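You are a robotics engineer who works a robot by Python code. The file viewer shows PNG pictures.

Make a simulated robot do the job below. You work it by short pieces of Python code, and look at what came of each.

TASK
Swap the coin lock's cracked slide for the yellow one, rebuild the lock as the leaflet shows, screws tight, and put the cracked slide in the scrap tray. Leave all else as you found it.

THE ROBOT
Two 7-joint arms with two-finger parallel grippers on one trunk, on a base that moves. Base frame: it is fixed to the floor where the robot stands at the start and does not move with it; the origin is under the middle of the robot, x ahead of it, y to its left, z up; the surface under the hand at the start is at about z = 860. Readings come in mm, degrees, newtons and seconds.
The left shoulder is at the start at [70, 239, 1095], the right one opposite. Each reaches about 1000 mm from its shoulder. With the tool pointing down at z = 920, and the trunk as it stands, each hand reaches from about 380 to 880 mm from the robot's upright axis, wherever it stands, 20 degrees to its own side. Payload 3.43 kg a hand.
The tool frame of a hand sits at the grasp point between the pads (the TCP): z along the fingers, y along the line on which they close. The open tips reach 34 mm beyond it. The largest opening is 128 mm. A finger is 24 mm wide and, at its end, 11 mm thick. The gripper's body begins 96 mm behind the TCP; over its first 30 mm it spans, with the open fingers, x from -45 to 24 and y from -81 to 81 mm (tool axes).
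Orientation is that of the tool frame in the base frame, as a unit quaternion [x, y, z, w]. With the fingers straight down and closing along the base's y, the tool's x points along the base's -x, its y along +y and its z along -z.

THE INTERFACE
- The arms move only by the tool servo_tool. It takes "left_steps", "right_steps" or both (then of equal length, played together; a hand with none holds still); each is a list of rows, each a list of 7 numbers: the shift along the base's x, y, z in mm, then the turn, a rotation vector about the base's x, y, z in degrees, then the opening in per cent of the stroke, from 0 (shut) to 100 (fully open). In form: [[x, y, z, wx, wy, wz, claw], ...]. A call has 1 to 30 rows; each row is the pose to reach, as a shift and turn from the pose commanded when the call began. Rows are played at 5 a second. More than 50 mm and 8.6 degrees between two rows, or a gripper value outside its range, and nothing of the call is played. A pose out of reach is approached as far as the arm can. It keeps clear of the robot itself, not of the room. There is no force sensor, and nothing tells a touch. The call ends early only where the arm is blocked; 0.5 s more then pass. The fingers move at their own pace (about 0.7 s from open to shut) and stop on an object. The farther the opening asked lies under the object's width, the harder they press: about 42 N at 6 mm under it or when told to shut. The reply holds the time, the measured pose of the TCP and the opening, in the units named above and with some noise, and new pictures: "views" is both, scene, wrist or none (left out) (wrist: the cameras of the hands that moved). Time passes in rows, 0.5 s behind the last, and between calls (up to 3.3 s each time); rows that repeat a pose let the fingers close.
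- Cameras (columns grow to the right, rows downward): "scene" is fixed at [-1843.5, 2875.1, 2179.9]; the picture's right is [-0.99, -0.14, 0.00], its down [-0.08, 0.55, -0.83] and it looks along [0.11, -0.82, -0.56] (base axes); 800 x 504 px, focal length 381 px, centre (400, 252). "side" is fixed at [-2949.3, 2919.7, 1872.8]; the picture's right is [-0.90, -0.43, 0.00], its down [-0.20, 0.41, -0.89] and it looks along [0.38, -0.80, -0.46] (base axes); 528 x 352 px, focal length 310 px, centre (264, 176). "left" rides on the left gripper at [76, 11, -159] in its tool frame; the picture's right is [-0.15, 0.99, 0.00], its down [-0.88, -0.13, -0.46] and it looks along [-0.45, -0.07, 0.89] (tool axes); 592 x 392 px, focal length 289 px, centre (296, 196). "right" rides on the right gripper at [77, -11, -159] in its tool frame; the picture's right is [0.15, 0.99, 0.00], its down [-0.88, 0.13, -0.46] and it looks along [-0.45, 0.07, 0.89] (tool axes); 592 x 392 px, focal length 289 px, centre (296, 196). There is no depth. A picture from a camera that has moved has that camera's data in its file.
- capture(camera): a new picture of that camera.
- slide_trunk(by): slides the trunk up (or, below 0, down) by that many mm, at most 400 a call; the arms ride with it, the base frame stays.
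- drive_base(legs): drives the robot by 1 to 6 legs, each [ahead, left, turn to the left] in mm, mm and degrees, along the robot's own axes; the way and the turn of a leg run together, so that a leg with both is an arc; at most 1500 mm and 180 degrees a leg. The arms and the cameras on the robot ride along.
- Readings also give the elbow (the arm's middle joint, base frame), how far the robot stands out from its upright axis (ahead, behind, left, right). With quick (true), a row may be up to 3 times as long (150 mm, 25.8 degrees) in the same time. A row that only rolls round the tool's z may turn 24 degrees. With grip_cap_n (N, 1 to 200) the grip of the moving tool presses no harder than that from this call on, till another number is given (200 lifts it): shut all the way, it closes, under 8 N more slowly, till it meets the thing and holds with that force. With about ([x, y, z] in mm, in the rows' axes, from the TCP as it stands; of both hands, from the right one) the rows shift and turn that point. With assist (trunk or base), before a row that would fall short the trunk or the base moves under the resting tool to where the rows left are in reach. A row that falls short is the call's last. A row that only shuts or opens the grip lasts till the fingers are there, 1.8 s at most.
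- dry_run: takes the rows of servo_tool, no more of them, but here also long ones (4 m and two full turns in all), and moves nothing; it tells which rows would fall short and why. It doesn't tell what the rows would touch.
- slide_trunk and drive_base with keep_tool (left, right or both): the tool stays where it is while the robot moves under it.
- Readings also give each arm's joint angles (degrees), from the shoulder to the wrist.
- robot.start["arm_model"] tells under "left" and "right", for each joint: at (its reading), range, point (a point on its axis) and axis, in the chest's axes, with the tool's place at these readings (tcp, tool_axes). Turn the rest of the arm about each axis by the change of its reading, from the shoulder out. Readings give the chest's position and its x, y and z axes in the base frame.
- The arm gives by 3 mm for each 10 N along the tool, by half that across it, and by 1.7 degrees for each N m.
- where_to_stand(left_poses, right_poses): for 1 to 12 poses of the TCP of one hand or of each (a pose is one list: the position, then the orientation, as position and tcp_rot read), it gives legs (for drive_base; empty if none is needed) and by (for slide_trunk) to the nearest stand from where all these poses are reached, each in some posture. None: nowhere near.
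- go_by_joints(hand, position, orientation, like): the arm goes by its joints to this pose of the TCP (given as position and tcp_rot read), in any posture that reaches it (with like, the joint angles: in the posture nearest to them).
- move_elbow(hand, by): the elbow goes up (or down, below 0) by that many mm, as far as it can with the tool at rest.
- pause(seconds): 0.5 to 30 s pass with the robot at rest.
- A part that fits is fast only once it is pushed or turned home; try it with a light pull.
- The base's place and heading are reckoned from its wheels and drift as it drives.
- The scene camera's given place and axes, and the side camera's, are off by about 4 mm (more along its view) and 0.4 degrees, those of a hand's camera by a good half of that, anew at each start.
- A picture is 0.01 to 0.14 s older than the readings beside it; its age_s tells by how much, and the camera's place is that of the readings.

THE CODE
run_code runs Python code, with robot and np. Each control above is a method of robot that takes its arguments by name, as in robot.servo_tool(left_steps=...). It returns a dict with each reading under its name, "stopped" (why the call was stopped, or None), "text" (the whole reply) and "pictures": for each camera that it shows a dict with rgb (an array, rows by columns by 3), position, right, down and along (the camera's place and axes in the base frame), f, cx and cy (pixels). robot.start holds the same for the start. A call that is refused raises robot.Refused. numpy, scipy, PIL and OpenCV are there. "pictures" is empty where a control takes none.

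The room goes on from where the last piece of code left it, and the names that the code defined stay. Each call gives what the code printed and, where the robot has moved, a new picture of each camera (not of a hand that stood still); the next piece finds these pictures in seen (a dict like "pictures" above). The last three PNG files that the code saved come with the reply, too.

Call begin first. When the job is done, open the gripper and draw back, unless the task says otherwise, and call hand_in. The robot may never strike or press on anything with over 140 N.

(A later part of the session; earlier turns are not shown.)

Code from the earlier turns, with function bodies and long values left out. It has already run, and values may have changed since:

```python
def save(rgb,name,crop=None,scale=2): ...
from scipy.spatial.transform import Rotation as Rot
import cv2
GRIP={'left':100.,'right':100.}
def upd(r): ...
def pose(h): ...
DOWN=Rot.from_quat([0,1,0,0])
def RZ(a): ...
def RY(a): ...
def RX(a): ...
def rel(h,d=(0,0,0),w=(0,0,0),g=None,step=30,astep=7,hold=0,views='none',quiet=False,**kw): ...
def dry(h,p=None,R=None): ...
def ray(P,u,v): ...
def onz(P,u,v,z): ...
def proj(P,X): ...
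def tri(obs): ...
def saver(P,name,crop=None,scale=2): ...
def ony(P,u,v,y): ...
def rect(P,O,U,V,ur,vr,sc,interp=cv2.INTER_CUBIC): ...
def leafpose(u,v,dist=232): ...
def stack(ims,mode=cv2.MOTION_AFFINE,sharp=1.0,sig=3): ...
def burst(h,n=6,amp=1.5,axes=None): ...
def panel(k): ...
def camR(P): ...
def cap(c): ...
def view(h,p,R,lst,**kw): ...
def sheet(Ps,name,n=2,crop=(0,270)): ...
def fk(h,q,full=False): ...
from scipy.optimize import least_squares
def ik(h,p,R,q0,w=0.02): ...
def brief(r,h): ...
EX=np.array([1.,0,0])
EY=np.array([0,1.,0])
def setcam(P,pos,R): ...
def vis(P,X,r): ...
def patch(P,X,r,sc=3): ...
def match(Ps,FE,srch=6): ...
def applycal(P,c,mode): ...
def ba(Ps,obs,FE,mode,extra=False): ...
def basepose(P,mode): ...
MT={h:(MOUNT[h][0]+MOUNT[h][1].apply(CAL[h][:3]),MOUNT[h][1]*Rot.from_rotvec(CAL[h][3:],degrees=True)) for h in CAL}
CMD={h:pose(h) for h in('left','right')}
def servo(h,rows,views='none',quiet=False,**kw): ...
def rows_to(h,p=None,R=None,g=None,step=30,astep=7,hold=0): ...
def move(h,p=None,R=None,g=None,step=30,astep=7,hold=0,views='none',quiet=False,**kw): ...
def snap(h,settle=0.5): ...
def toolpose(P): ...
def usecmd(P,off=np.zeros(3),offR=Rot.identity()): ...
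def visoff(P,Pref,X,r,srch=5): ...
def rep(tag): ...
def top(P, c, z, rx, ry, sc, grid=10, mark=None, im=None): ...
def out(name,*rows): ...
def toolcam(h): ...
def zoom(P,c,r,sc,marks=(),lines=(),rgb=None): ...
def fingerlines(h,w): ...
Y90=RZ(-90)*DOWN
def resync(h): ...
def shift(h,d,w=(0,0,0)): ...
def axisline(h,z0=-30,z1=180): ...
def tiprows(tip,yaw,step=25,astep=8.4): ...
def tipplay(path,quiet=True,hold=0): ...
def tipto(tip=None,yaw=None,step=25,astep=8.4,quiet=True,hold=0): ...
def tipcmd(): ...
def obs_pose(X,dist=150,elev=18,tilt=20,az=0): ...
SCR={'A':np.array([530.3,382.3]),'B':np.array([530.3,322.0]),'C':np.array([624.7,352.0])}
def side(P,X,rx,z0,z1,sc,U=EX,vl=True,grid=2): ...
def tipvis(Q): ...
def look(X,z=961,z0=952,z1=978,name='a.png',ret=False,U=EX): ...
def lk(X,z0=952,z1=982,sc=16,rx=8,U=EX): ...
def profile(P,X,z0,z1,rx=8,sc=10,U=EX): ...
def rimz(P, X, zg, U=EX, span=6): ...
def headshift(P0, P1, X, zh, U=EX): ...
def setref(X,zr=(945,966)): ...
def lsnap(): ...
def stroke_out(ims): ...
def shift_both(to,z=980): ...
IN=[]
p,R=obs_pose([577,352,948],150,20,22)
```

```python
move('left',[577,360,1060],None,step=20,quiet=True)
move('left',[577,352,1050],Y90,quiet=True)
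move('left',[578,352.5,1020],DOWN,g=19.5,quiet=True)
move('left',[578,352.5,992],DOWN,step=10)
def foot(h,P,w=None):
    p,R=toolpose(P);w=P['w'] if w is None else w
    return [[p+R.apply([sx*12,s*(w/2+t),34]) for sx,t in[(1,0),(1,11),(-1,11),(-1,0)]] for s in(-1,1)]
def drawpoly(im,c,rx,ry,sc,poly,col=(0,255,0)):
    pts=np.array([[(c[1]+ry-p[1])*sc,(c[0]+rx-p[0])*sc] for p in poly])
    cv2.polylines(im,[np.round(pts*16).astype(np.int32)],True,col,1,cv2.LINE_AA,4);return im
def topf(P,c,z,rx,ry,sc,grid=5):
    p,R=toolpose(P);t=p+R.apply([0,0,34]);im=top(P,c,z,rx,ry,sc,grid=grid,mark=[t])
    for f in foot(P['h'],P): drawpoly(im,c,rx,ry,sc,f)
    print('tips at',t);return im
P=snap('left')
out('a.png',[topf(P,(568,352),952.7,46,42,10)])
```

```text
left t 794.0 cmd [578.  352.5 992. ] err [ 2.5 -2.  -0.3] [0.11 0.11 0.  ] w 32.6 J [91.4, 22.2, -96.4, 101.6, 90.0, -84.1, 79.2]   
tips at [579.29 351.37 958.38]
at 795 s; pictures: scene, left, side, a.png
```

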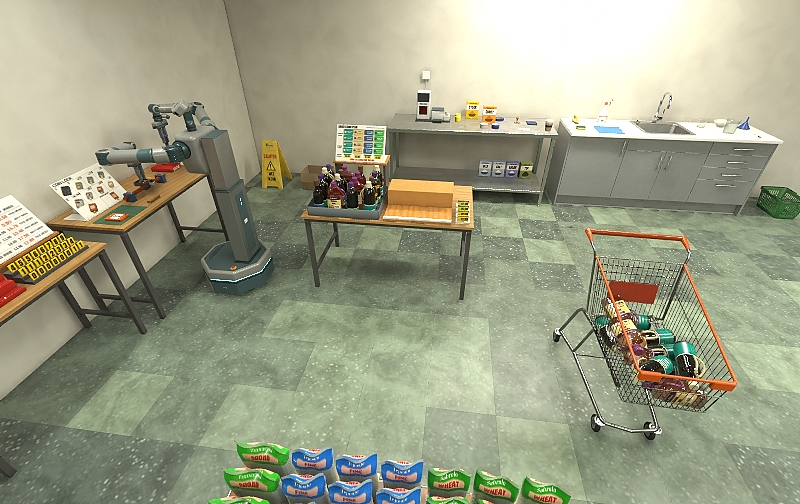

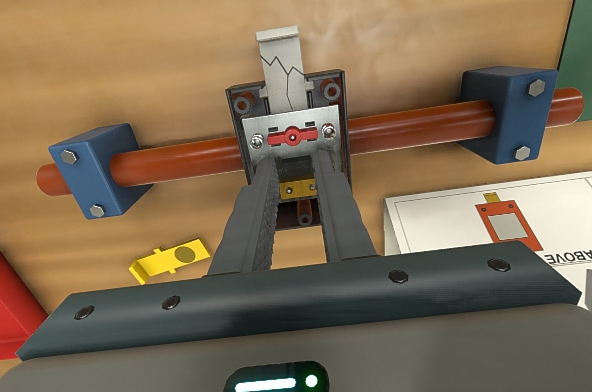

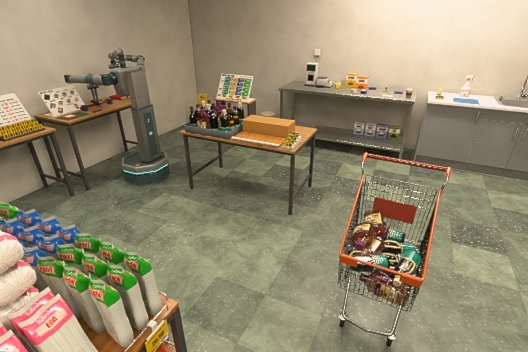

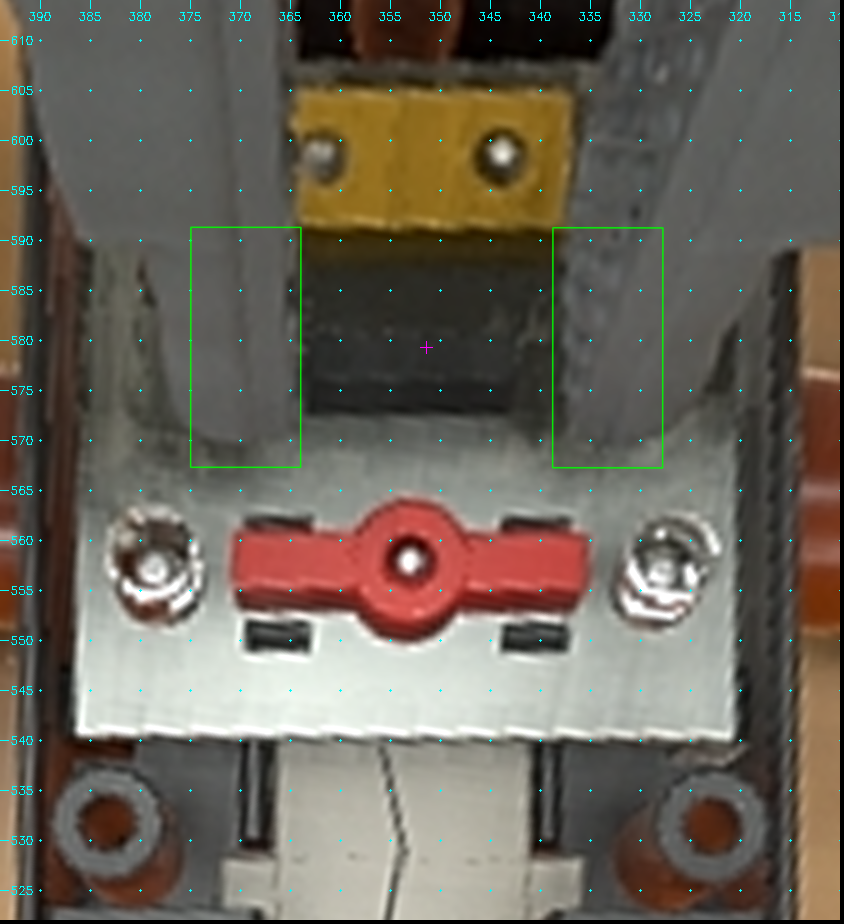

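```python
ZB=955.5
def ringfit(P,X,z=ZB,srch=3.5,ro=5.5,ri=2.7):
    # centre of a boss top by radial edge score
    sc=8;r=ro+2+srch
    im=rect(P,np.array([X[0],X[1],z]),EX,EY,(-r,r),(-r,r),sc).astype(np.float32)
    g=cv2.GaussianBlur(0.5*im[...,1]+0.5*im[...,2],(0,0),1.5)
    n=int((ro+2)*sc);yy,xx=np.mgrid[-n:n+1,-n:n+1]/sc;rr=np.hypot(xx,yy)
    Tm=cv2.GaussianBlur(((rr<ro)&(rr>ri)).astype(np.float32),(0,0),3)
    m=(rr<ro-0.8).astype(np.float32)
    c=cv2.matchTemplate(g,Tm,cv2.TM_CCOEFF_NORMED,mask=m);c=np.nan_to_num(c,nan=-1,posinf=-1,neginf=-1);_,mx,_,(a,b)=cv2.minMaxLoc(c)
    da=db=0
    if 0<a<c.shape[1]-1 and 0<b<c.shape[0]-1:
        da=0.5*(c[b,a-1]-c[b,a+1])/(c[b,a-1]-2*c[b,a]+c[b,a+1]);db=0.5*(c[b-1,a]-c[b+1,a])/(c[b-1,a]-2*c[b,a]+c[b+1,a])
    return np.array([X[0]-r+(a+da+n)/sc,X[1]+r-(b+db+n)/sc,z]),mx
for Q in IN+[P]:
    print([ (np.round(ringfit(Q,SCR[k])[0][:2],2),round(ringfit(Q,SCR[k])[1],2)) for k in 'ABC'])
```

```text
[(array([530.73, 382.03]), 0.97), (array([530.46, 322.3 ]), 0.97), (array([624.09, 351.8 ]), 0.98)]
[(array([531.2 , 382.36]), 0.98), (array([530.87, 322.59]), 0.98), (array([624.58, 351.99]), 0.96)]
[(array([530.46, 382.66]), 0.93), (array([530.18, 323.03]), 0.97), (array([623.71, 352.38]), 0.98)]
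[(array([530.24, 382.51]), 0.97), (array([529.88, 322.56]), 0.92), (array([623.89, 352.12]), 0.96)]
[(array([530.85, 381.87]), 0.92), (array([530.51, 322.01]), 0.93), (array([624.58, 351.3 ]), 0.94)]
[(array([531.37, 383.03]), 0.97), (array([530.98, 323.31]), 0.97), (array([624.8 , 352.68]), 0.97)]
at 795 s; pictures: none, as the robot has not moved
```

```python
BOSS={'A':np.array([530.6,382.35,ZB]),'B':np.array([530.3,322.55,ZB]),'C':np.array([624.15,352.0,ZB])}
def refine(P,obs,sp=0.6,sa=0.12,spx=0.15):
    p0,R0=toolpose(P);m=MT[P['h']]
    def app(x):
        R=Rot.from_rotvec(x[3:],degrees=True)*R0;setcam(P,p0+x[:3]+R.apply(m[0]),R*m[1])
    def f(x):
        app(x);return np.r_[np.ravel([(proj(P,X)-uv)/spx for X,uv in obs]),x[:3]/sp,x[3:]/sa]
    s=least_squares(f,np.zeros(6));app(s.x);return s.x
def reg(P,keys='ABC'):
    obs=[]
    for k in keys:
        u,v=proj(P,BOSS[k])
        if not(8<u<584 and 8<v<384): continue
        Y,mx=ringfit(P,BOSS[k])
        if mx>0.88: obs.append((BOSS[k],proj(P,Y)))
    P['nreg']=len(obs)
    if obs: refine(P,obs)
    return P
def where(P):
    p,R=toolpose(P);return p+R.apply([0,0,34]),(R*DOWN.inv()).as_rotvec(degrees=True)
def center(target,R=None,tol=0.3,n=5,keys='ABC',fn=None):
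    # brings the point between the left fingertips to target, by small moves checked in the picture
    for i in range(n):
        P=(fn or (lambda Q:reg(Q,keys)))(snap('left'));t,w=where(P);d=np.array(target)-t
        print('tips',t,'rot',w,'n',P['nreg'])
        if np.linalg.norm(d[:2])<tol and abs(d[2])<0.7 or i==n-1: break
        rel('left',d,quiet=True,step=3)
    return P
for Q in IN: reg(Q)
P=center([577.0,352.3,956])
out('a.png',[topf(P,(568,352),952.7,46,42,8),top(IN[0],(568,352),952.7,46,42,8,grid=5)])
```

```text
tips [578.57 350.62 958.57] rot [ 0.37  0.38 -0.06] n 3
tips [576.16 353.78 956.11] rot [ 0.42  0.37 -0.05] n 3
tips [577.35 352.17 956.23] rot [ 0.45  0.45 -0.06] n 3
tips [577.32 352.17 956.22] rot [ 0.44  0.41 -0.06] n 3
tips [577.33 352.17 956.21] rot [ 0.44  0.4  -0.07] n 3
tips at [577.33 352.17 956.21]
at 800 s; pictures: scene, side, a.png
```

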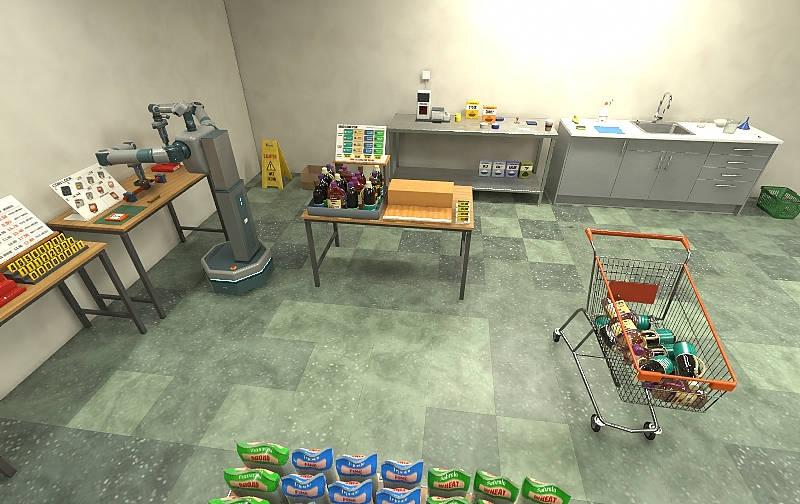

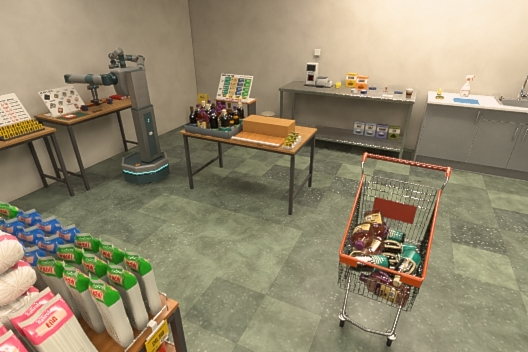

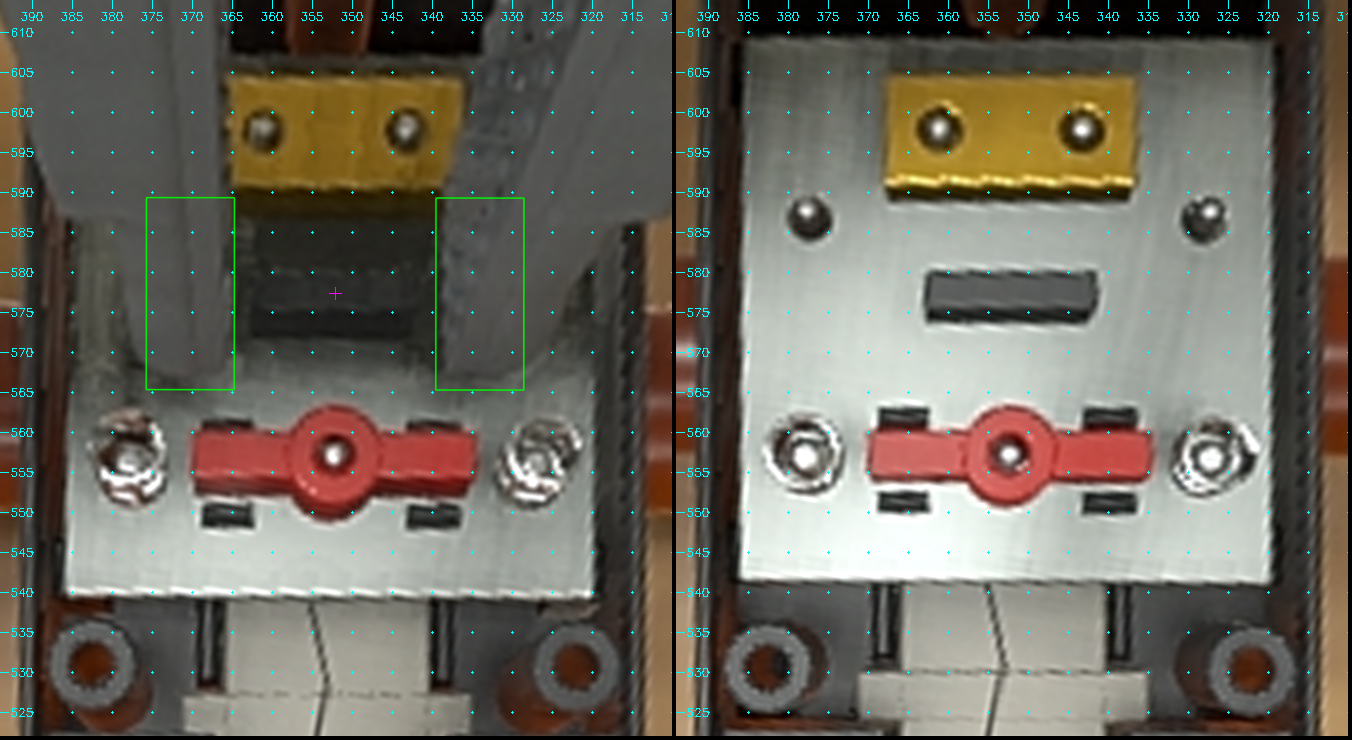

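```python
rel('left',[-0.4,0,-4.5],step=2.5,quiet=True)
P=reg(snap('left'));t,w=where(P);print(t,w)
d=np.array([577.0,352.2,947.0])-t;rel('left',d,step=2.5)
P=reg(snap('left'));print(where(P))
PL_REF0=P
out('a.png',[topf(P,(568,352),952.7,46,42,8)])
```

```text
[576.4  352.68 951.42] [ 0.4   0.31 -0.03]
left t 802.1 cmd [576.79 352.49 979.94] err [ 1.71 -1.39 -0.04] [0.34 0.23 0.  ] w 25.2 J [90.4, 22.2, -96.8, 101.6, 89.0, -83.7, 79.4]   
(array([576.64, 351.78, 946.78]), array([ 0.33,  0.32, -0.05]))
tips at [576.64 351.78 946.78]
at 803 s; pictures: scene, left, side, a.png
```

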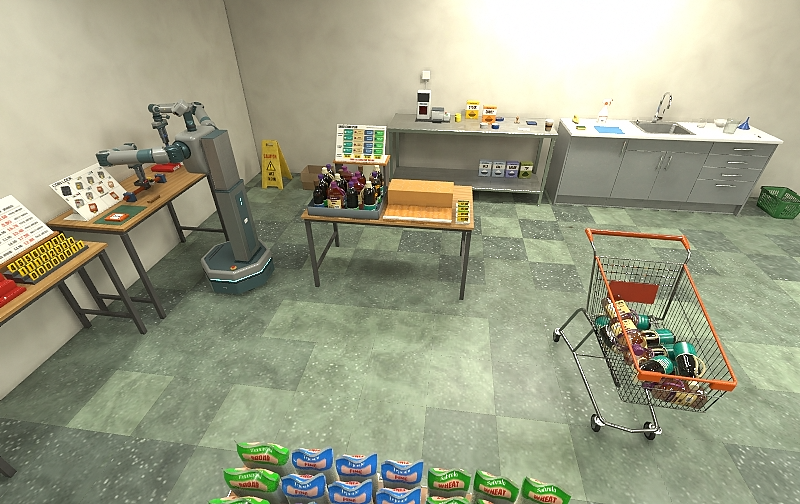

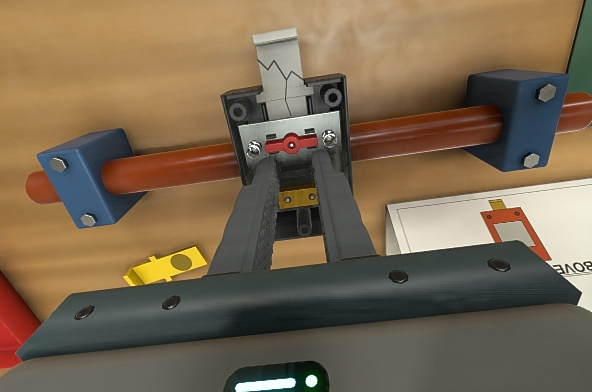

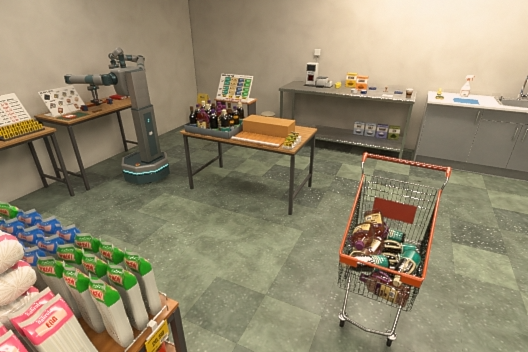

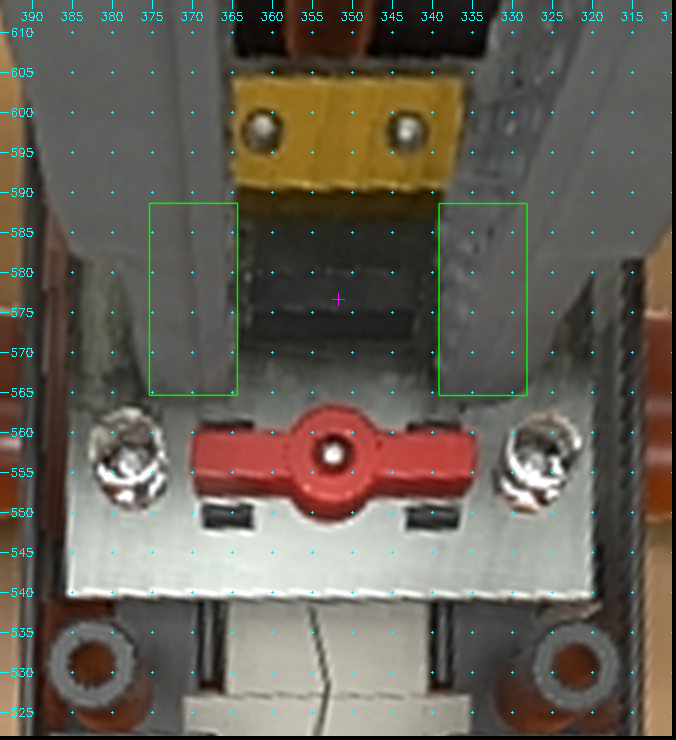

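```python
rel('left',[0.4,0.4,0],quiet=True)
rel('left',g=0,hold=6,grip_cap_n=35)
P1=reg(snap('left'));print(where(P1));PL_REF1=P1
rel('left',[0,0,3],step=1.5)
P2=reg(snap('left'));print(where(P2))
out('a.png',[zoom(Q,(292,160),(65,90),5.5) for Q in(P1,P2)])
```

```text
left t 804.9 cmd [577.19 352.89 979.94] err [0.51 0.21 0.86] [0.23 0.23 0.  ] w 21.1 J [90.4, 22.3, -96.8, 101.6, 88.9, -83.7, 79.3]   
(array([577.45, 352.63, 947.07]), array([ 0.31,  0.27, -0.04]))
left t 806.2 cmd [577.19 352.89 982.94] err [0.51 0.11 0.06] [0.46 0.46 0.  ] w 21.1 J [90.5, 22.3, -96.7, 101.6, 89.2, -83.9, 79.2]   
(array([577.36, 352.61, 949.12]), array([ 0.39,  0.4 , -0.06]))
at 807 s; pictures: scene, left, side, a.png
```

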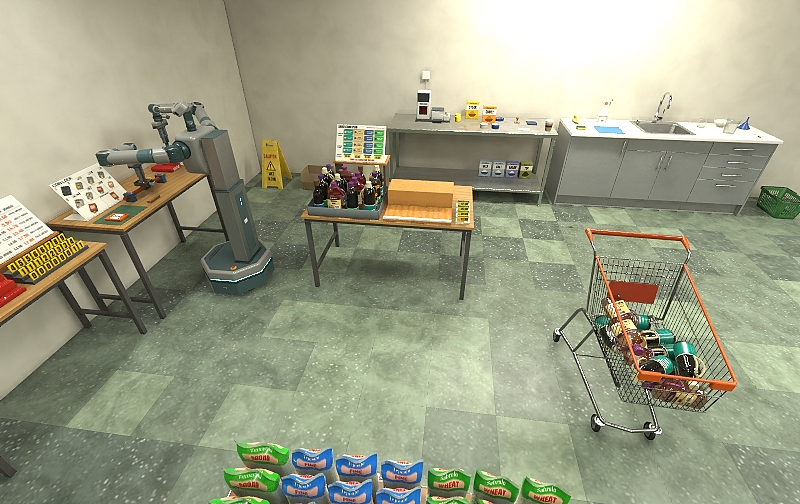

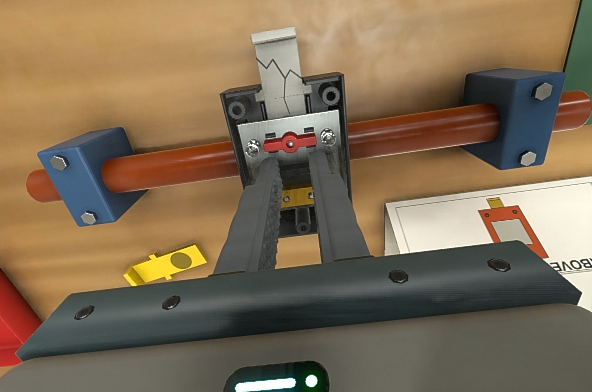

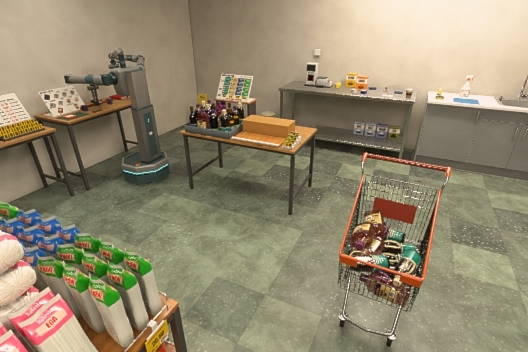

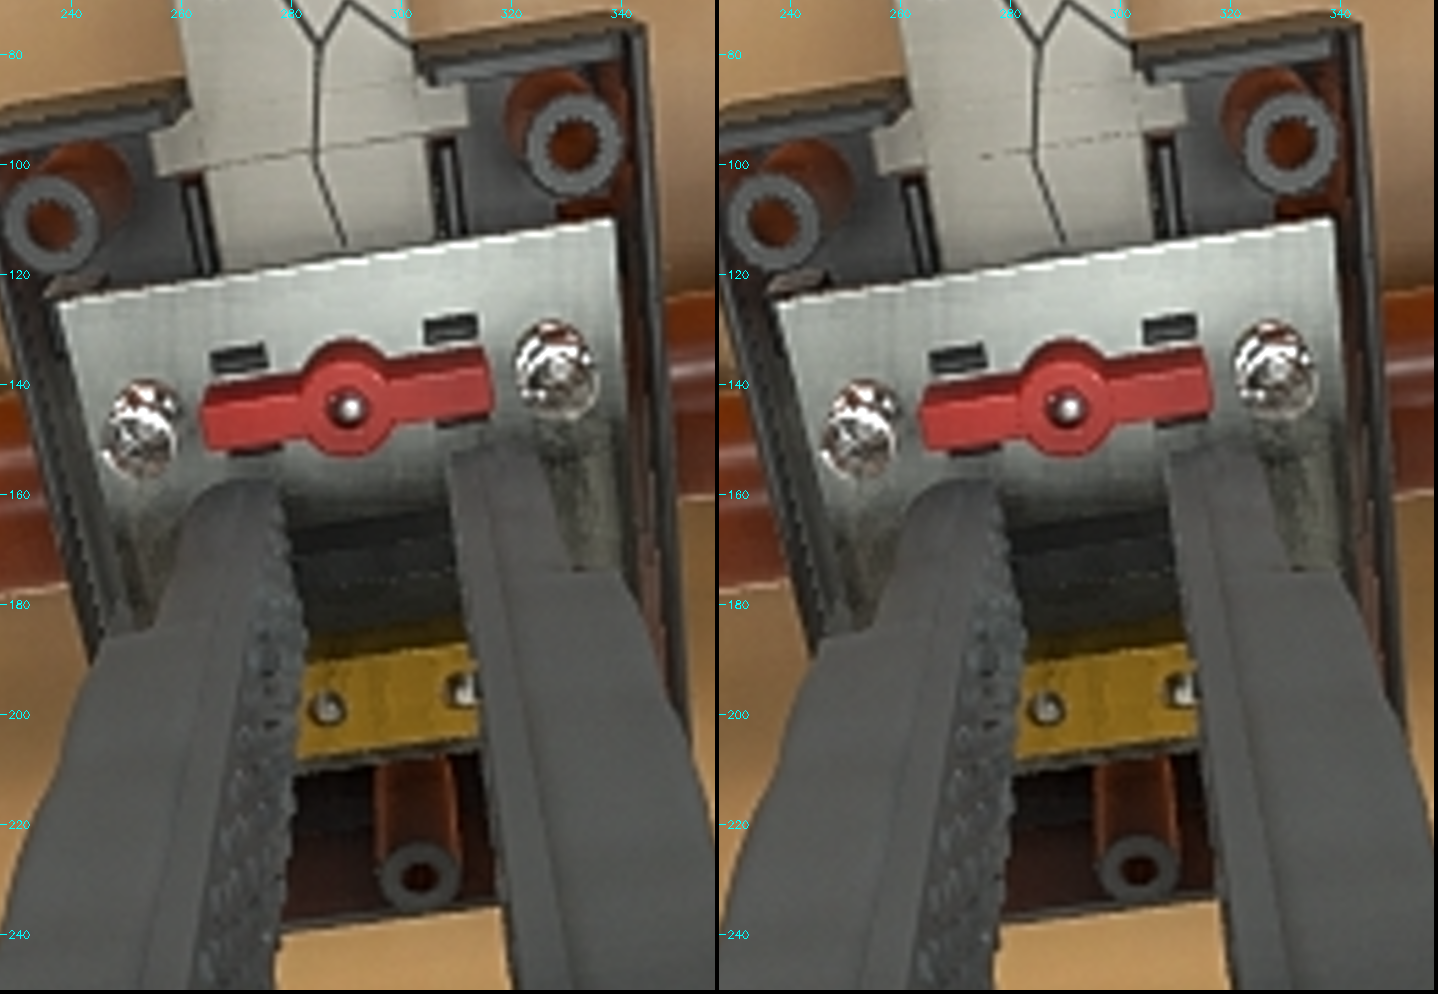

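```python
PL_T=where(PL_REF1)[0];ims=[]
t=where(P2)[0]
for z in (952.5,957,963,972,990):
    rel('left',np.array([*PL_T[:2],z])-t,step=2.5,quiet=True)
    P=reg(snap('left'),'AB');t,w=where(P);print(t,w,P['nreg'],P['w'])
    ims.append(zoom(P,(292,150),(65,90),3.6))
out('a.png',ims[:3],ims[3:])
PL_HELD=P
```

```text
[577.3  352.69 953.12] [ 0.29  0.33 -0.1 ] 2 21.1
[577.46 352.71 957.15] [ 0.3   0.38 -0.02] 2 21.1
[577.66 352.6  962.54] [ 0.34  0.35 -0.05] 2 21.1
[576.96 353.12 971.71] [ 0.37  0.3  -0.04] 2 21.1
[577.92 351.22 990.22] [ 0.4   0.36 -0.05] 2 21.1
at 815 s; pictures: scene, left, side, a.png
```

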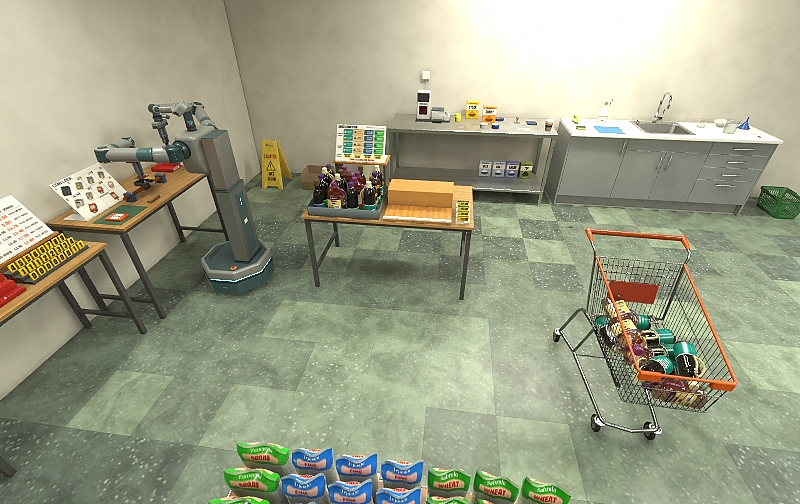

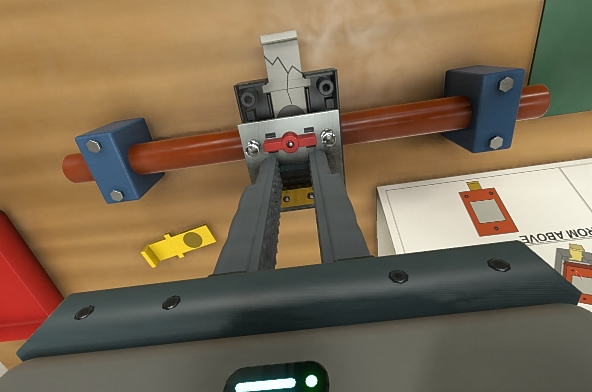

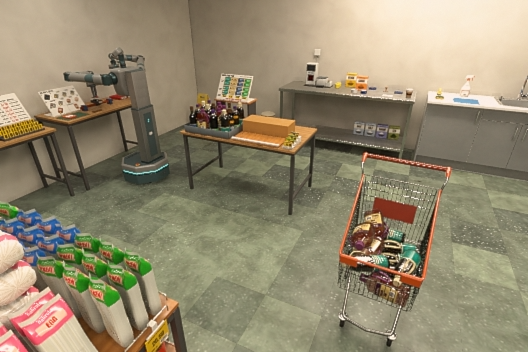

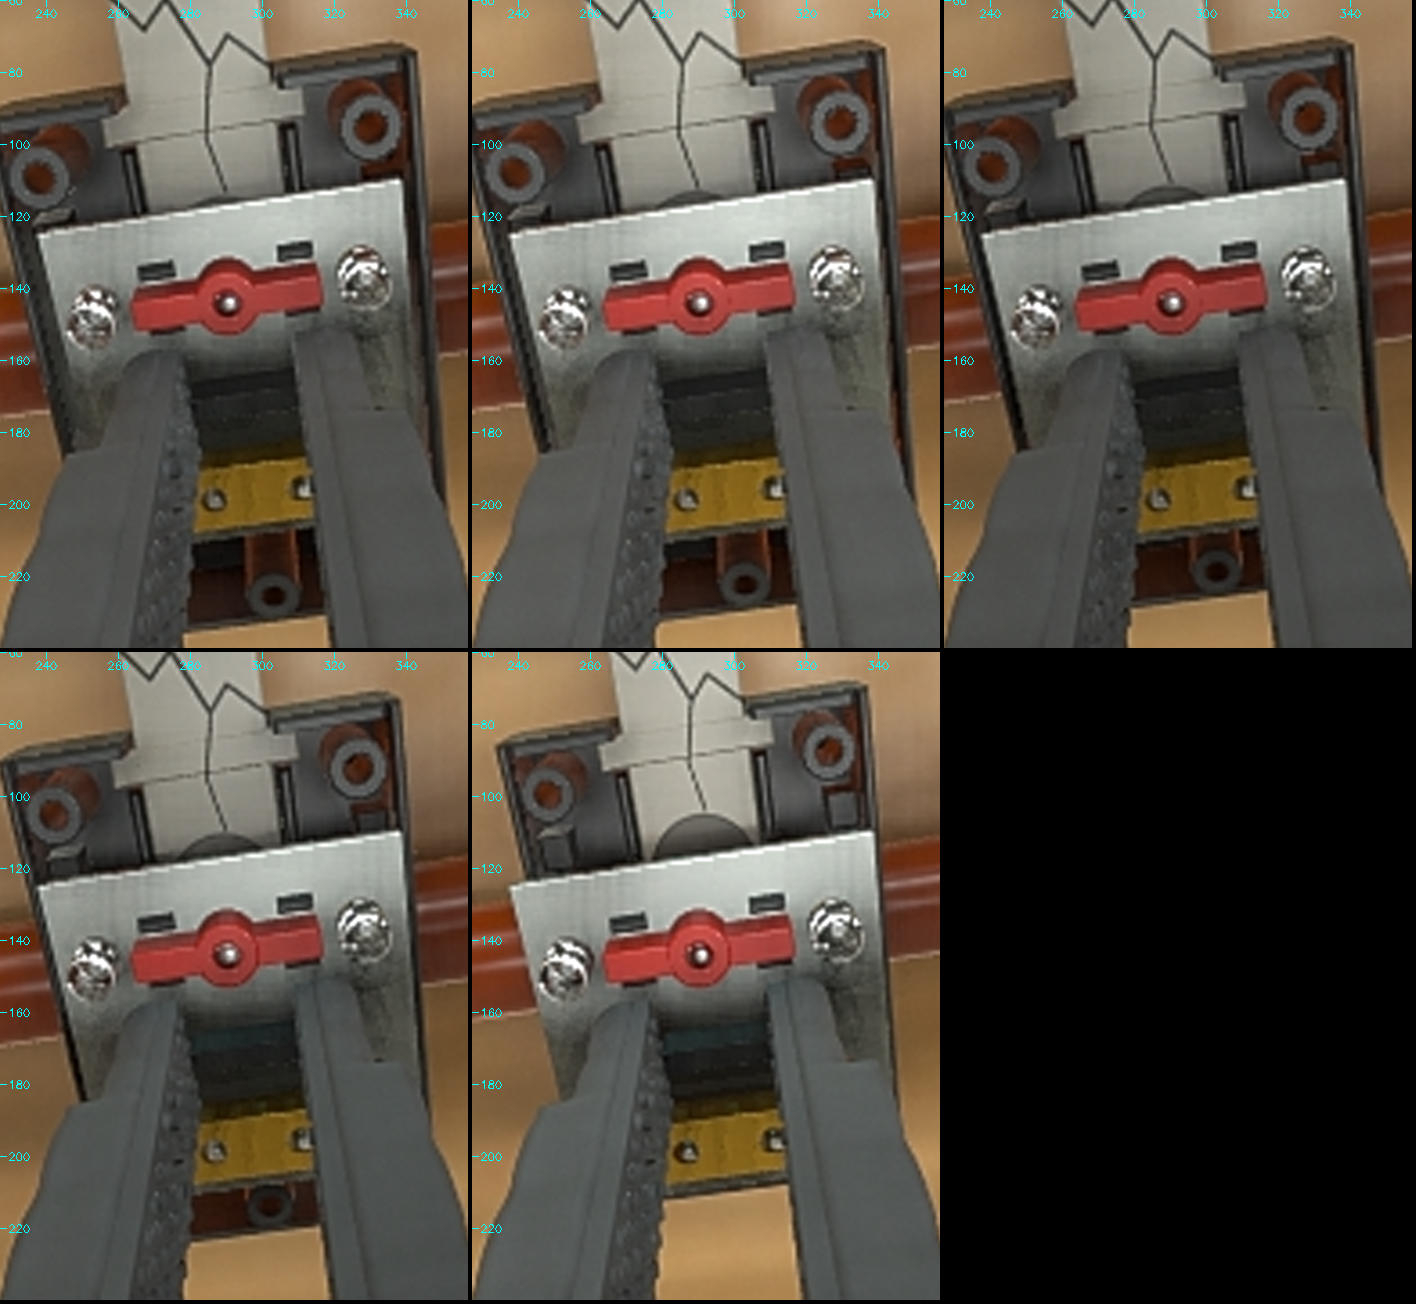

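```python
def smooth(h,p,R=None,n=None,vmax=18,quiet=True,hold=0):
    p0,R0=CMD[h];dp=np.array(p,float)-p0;w=np.zeros(3) if R is None else (R*R0.inv()).as_rotvec(degrees=True)
    n=n or int(min(30-hold,max(4,np.ceil(np.linalg.norm(dp)*1.57/vmax),np.ceil(np.linalg.norm(w)*1.57/6))))
    s=0.5-0.5*np.cos(np.pi*np.arange(1,n+1)/n)
    rows=[list(dp*k)+list(w*k)+[GRIP[h]] for k in s]
    return servo(h,rows+[rows[-1]]*hold,quiet=quiet)
smooth('left',[470,500,1025]);smooth('left',[470,668,1000]);smooth('left',[470,668,915],quiet=False)
def feel(h,zs,thr=1.6):
    z0=None
    for z in zs:
        p=CMD[h][0];move(h,[p[0],p[1],z],step=2,quiet=True);P=snap(h);t=toolpose(P)[0];print(z,t,round(t[2]-z,2))
        if t[2]-z>thr: break
    return P
P=feel('left',[909,907.5,906.3,905,903.8,902.6,901.5])
out('a.png',[zoom(P,(292,150),(65,90),4),zoom(PL_HELD,(292,150),(65,90),4)])
```

```text
left t 824.6 cmd [470. 668. 915.] err [-0.9 -1.3  0.8] [0.23 0.23 0.  ] w 21.1 J [85.1, 67.1, -102.0, 123.4, 79.0, -77.7, 57.6]   
909 [469.9  666.28 909.83] 0.83
907.5 [469.07 667.05 908.56] 1.06
906.3 [471.21 667.78 906.91] 0.61
905 [469.59 667.67 905.8 ] 0.8
903.8 [469.51 667.71 905.72] 1.92
at 830 s; pictures: scene, left, side, a.png
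```

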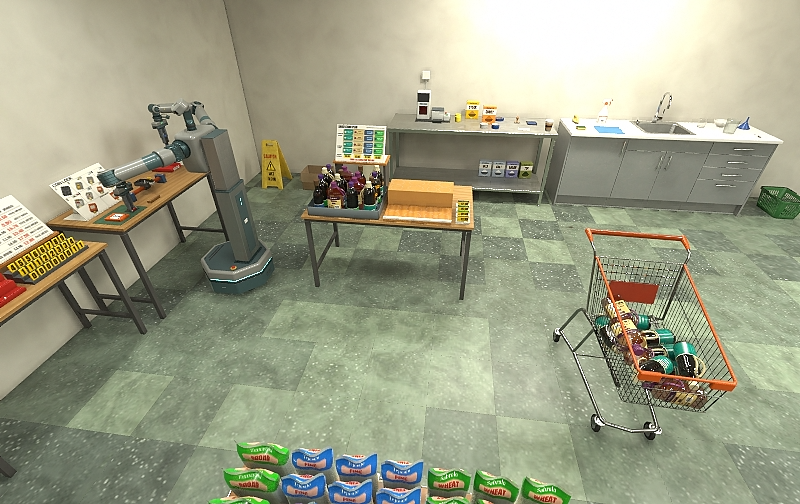

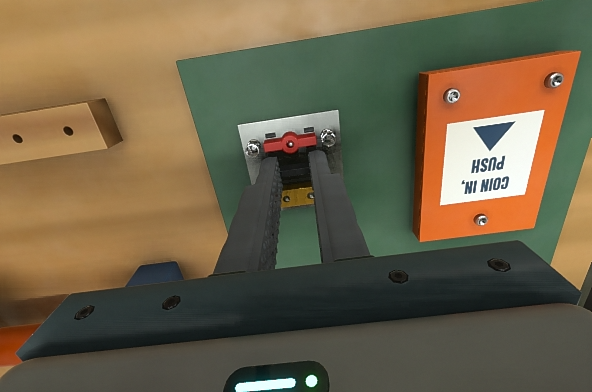

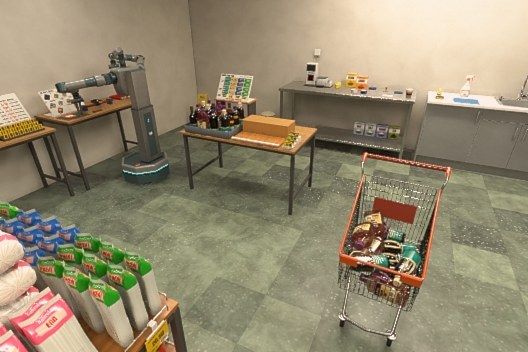

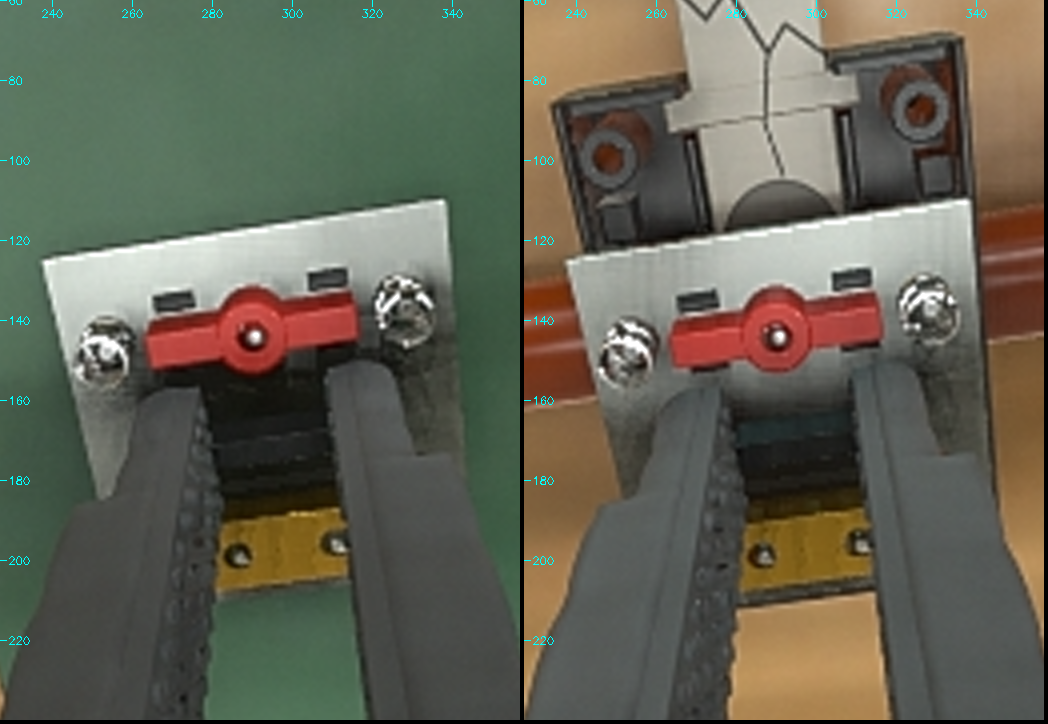

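```python
move('left',[470,668,905],quiet=True);PL_PUT=CMD['left']
rel('left',g=20.5,hold=3);PL_PUTP=snap('left')
rel('left',[0,0,12],step=2.5,quiet=True);Pm=snap('left')
rel('left',[0,0,40],step=10,quiet=True)
rel('left',g=100,hold=2,quiet=True);Pm2=snap('left')
smooth('left',[520,500,1030],vmax=30)
IN2=[]
view('left',[590,352,1005],DOWN,IN2)
view('left',[560,322,1005],Y90,IN2)
for Q in IN2: reg(Q)
out('a.png',[top(P,(560,352),932,78,45,6.5) for P in IN2])
out('b.png',[zoom(Q,(292,150),(65,90),3.4) for Q in(PL_PUTP,Pm,Pm2)])
```

```text
left t 831.9 cmd [470. 668. 905.] err [-0.4  0.2  1.1] [0.23 0.23 0.  ] w 26.1 J [82.1, 66.8, -101.7, 122.3, 76.9, -76.1, 57.4]   
left t 841.7 cmd [ 590.  352. 1005.] err [ 0.3 -2.1  1.8] [0.34 0.   0.  ] w 127.9 J [89.6, 21.7, -93.8, 99.1, 88.8, -86.4, 77.4]   
left t 845.9 cmd [ 560.  322. 1005.] err [ 0.6 -0.6  1. ] [0.08 0.08 0.08] w 127.9 J [89.9, 19.2, -93.7, 103.0, 88.9, -86.4, -6.2]
at 846 s; pictures: scene, left, side, a.png, b.png
```

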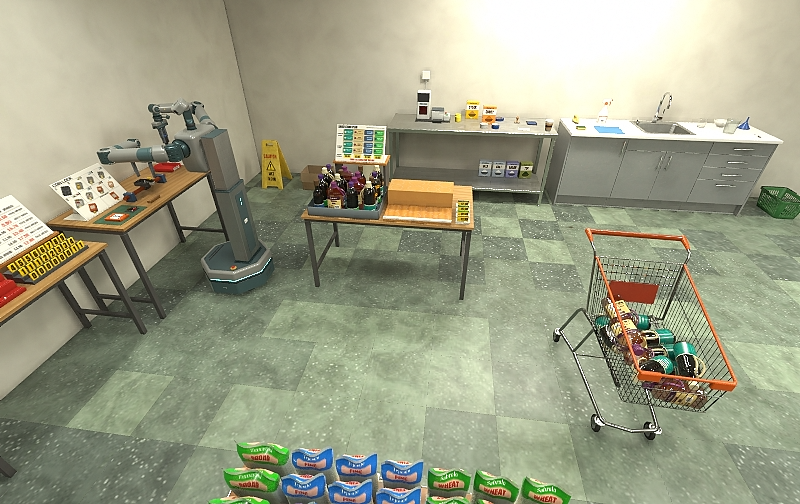

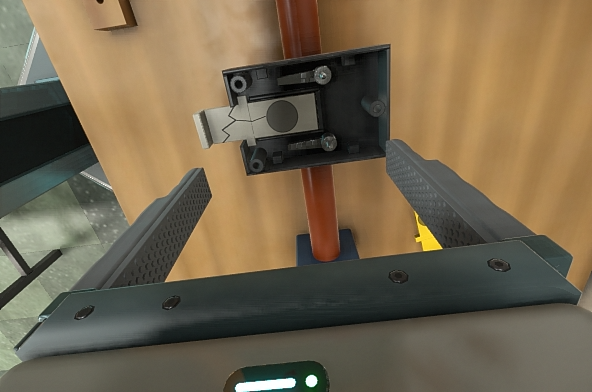

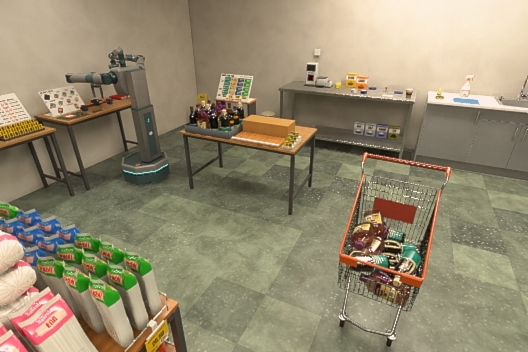

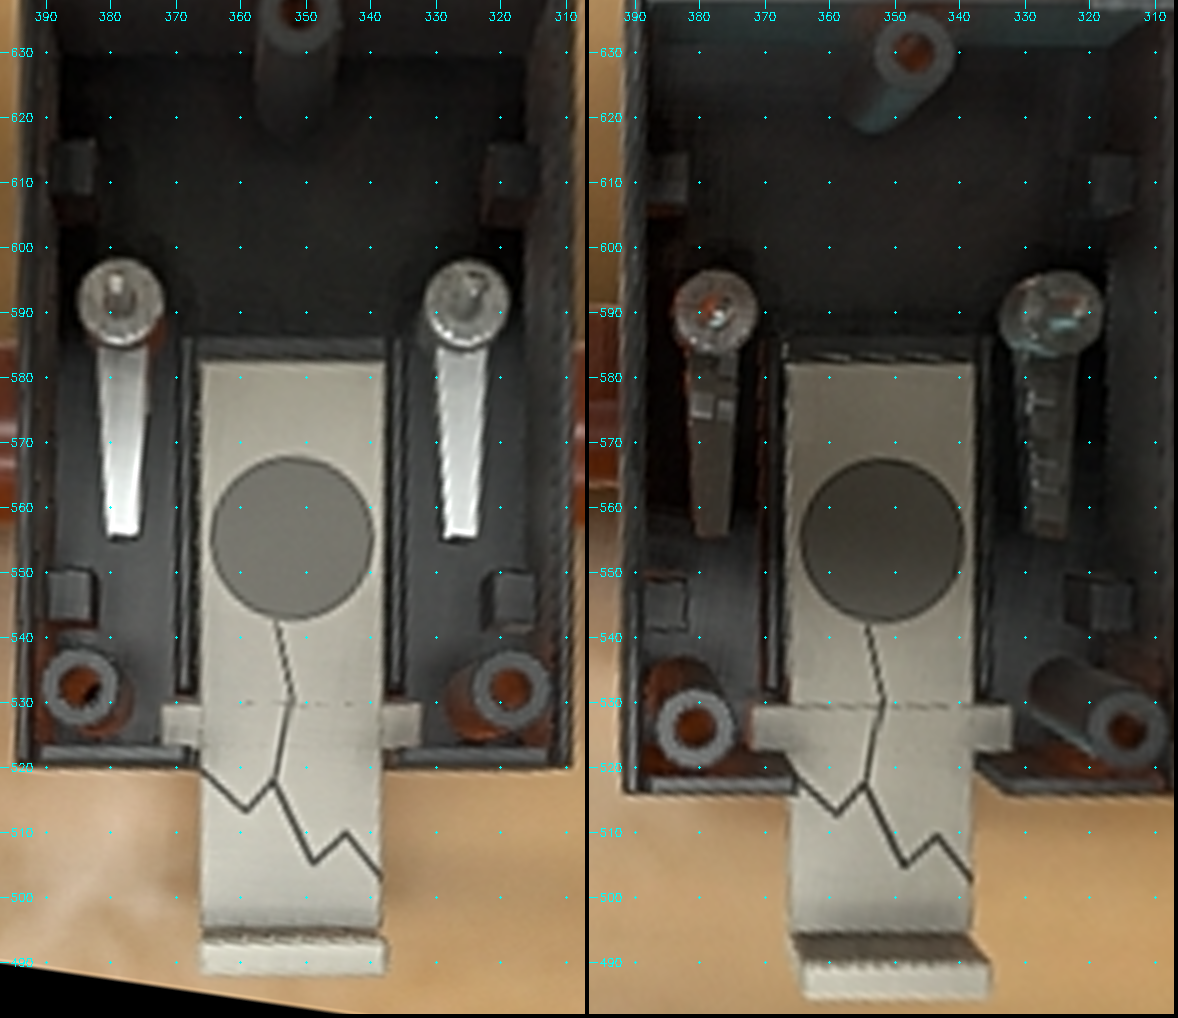

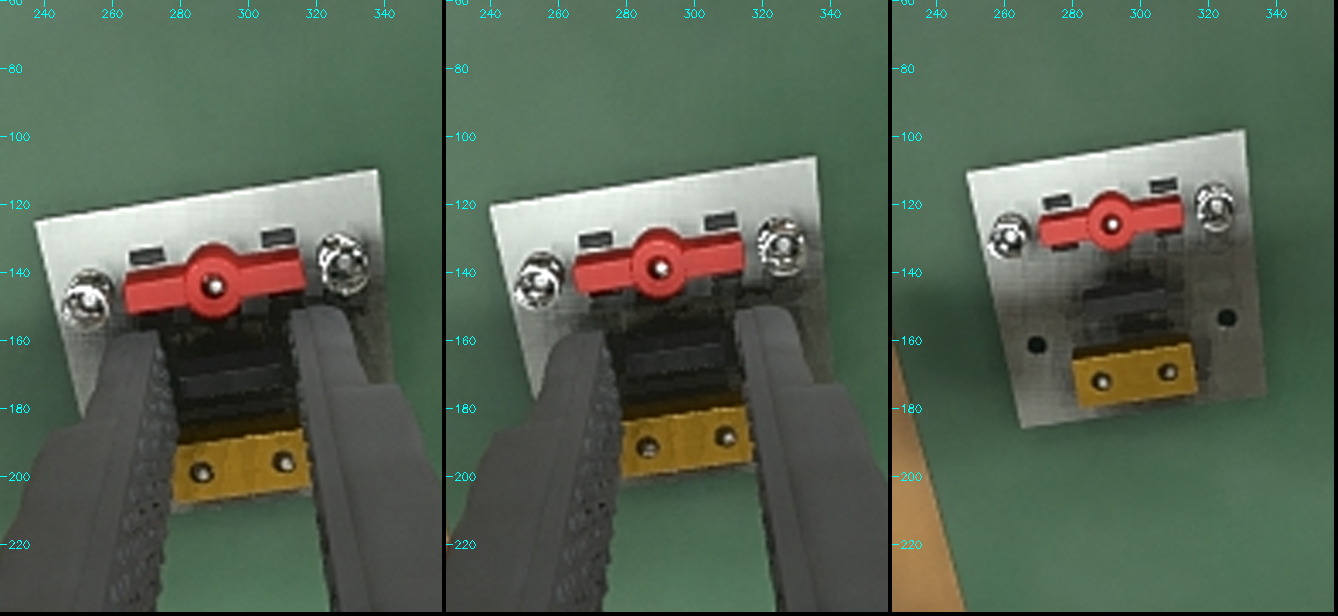

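```python
Y180=RZ(-180)*DOWN
def where(P,Rn=None):
    p,R=toolpose(P);Rn=P['cR'] if Rn is None else Rn
    return p+R.apply([0,0,34]),(R*Rn.inv()).as_rotvec(degrees=True)
move('left',[503,352.3,1005],RZ(-180.3)*DOWN,g=32)
P=center([503,352.2,950],n=3,keys='AB')
out('a.png',[topf(P,(540,352),932,62,45,7)])
```

```text
left t 849.5 cmd [ 503.   352.3 1005. ] err [-1.2  0.   1.8] [ 0.11 -0.11 -0.04] w 40.8 J [91.8, 24.3, -96.3, 116.1, 88.6, -84.3, -88.8]   
tips [504.24 352.1  972.8 ] rot [ 0.03 -0.11 -0.08] n 1
tips [502.1  351.9  947.91] rot [ 0.02 -0.03 -0.06] n 1
tips [503.47 351.85 951.06] rot [ 0.02 -0.11 -0.03] n 1
tips at [503.47 351.85 951.06]
at 854 s; pictures: scene, left, side, a.png
```

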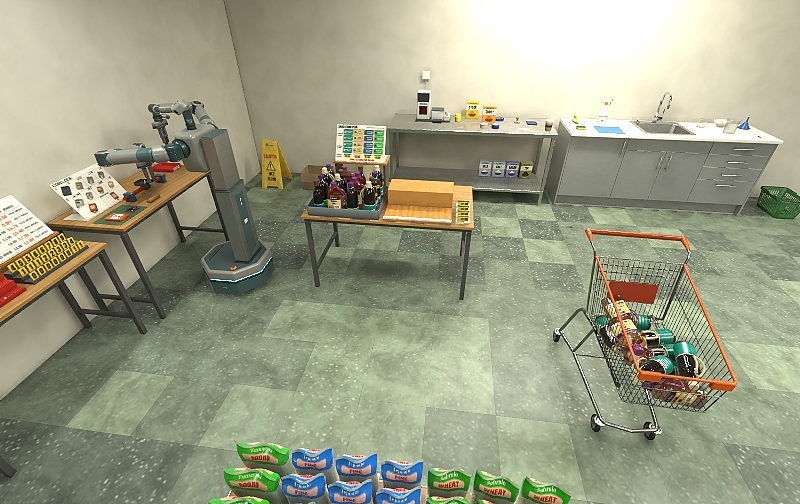

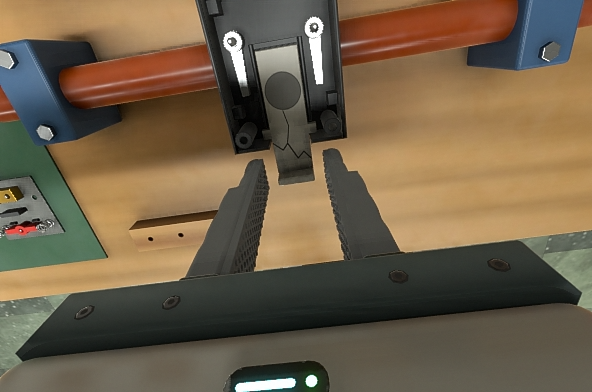

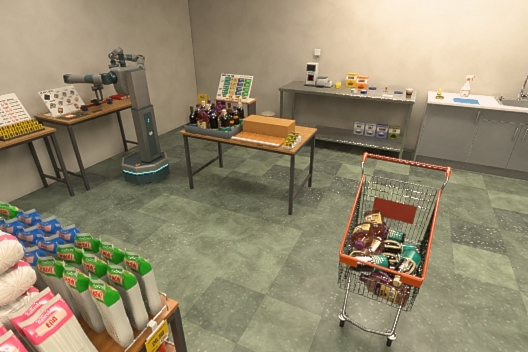

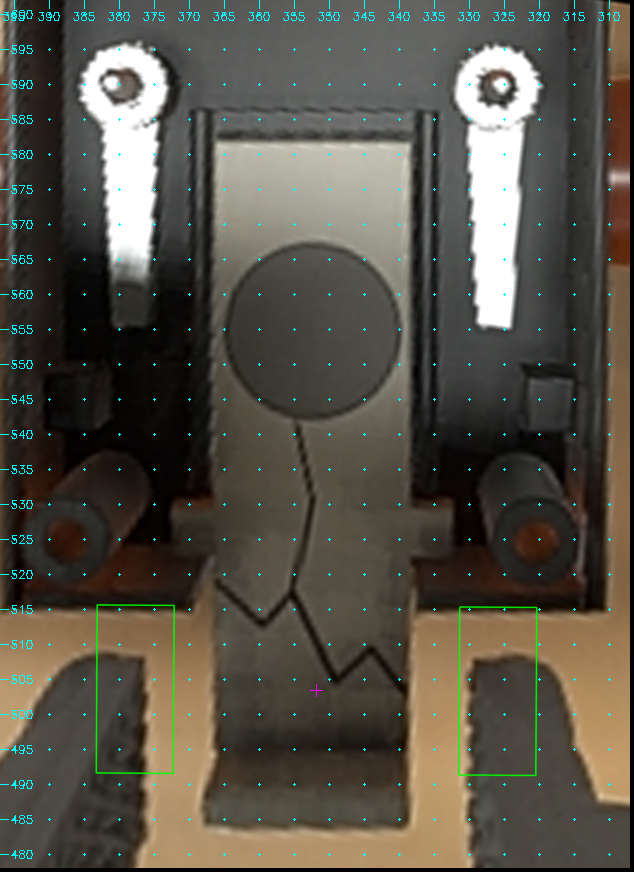

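```python
def ringfit(P,X,z=ZB,srch=3.5,ro=5.5,ri=2.7):
    sc=8;r=ro+2+srch
    im=rect(P,np.array([X[0],X[1],z]),EX,EY,(-r,r),(-r,r),sc).astype(np.float32)
    n=int((ro+2)*sc);yy,xx=np.mgrid[-n:n+1,-n:n+1]/sc;rr=np.hypot(xx,yy)
    Tm=cv2.GaussianBlur(((rr<ro)&(rr>ri)).astype(np.float32),(0,0),3)
    m=(rr<ro-0.8).astype(np.float32);best=None
    for g in(0.5*im[...,1]+0.5*im[...,2],im[...,2]-0.6*im[...,0]):
        g=cv2.GaussianBlur(g,(0,0),1.5)
        c=cv2.matchTemplate(g,Tm,cv2.TM_CCOEFF_NORMED,mask=m);c=np.nan_to_num(c,nan=-1,posinf=-1,neginf=-1);_,mx,_,(a,b)=cv2.minMaxLoc(c)
        da=db=0
        if 0<a<c.shape[1]-1 and 0<b<c.shape[0]-1:
            da=0.5*(c[b,a-1]-c[b,a+1])/(c[b,a-1]-2*c[b,a]+c[b,a+1]);db=0.5*(c[b-1,a]-c[b+1,a])/(c[b-1,a]-2*c[b,a]+c[b+1,a])
        if best is None or mx>best[1]: best=np.array([X[0]-r+(a+da+n)/sc,X[1]+r-(b+db+n)/sc,z]),mx
    return best
print([ringfit(P,BOSS[k]) for k in 'AB'])
rel('left',[-0.5,0.3,-12],step=4,quiet=True)
P=center([503,352.2,928.2],n=4,keys='AB')
SL_REF0=P
out('a.png',[topf(P,(540,352),932,62,45,7)])
```

```text
[(array([530.78, 382.24, 955.5 ]), 0.9771981835365295), (array([530.65, 322.59, 955.5 ]), 0.9709512591362)]
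tips [502.61 352.88 940.22] rot [-0.02 -0.13 -0.07] n 2
tips [503.22 351.43 928.07] rot [ 0.01 -0.14 -0.12] n 2
tips [503.14 352.18 927.8 ] rot [-0.03 -0.08 -0.08] n 2
tips at [503.14 352.18 927.8 ]
at 858 s; pictures: scene, left, side, a.png
```

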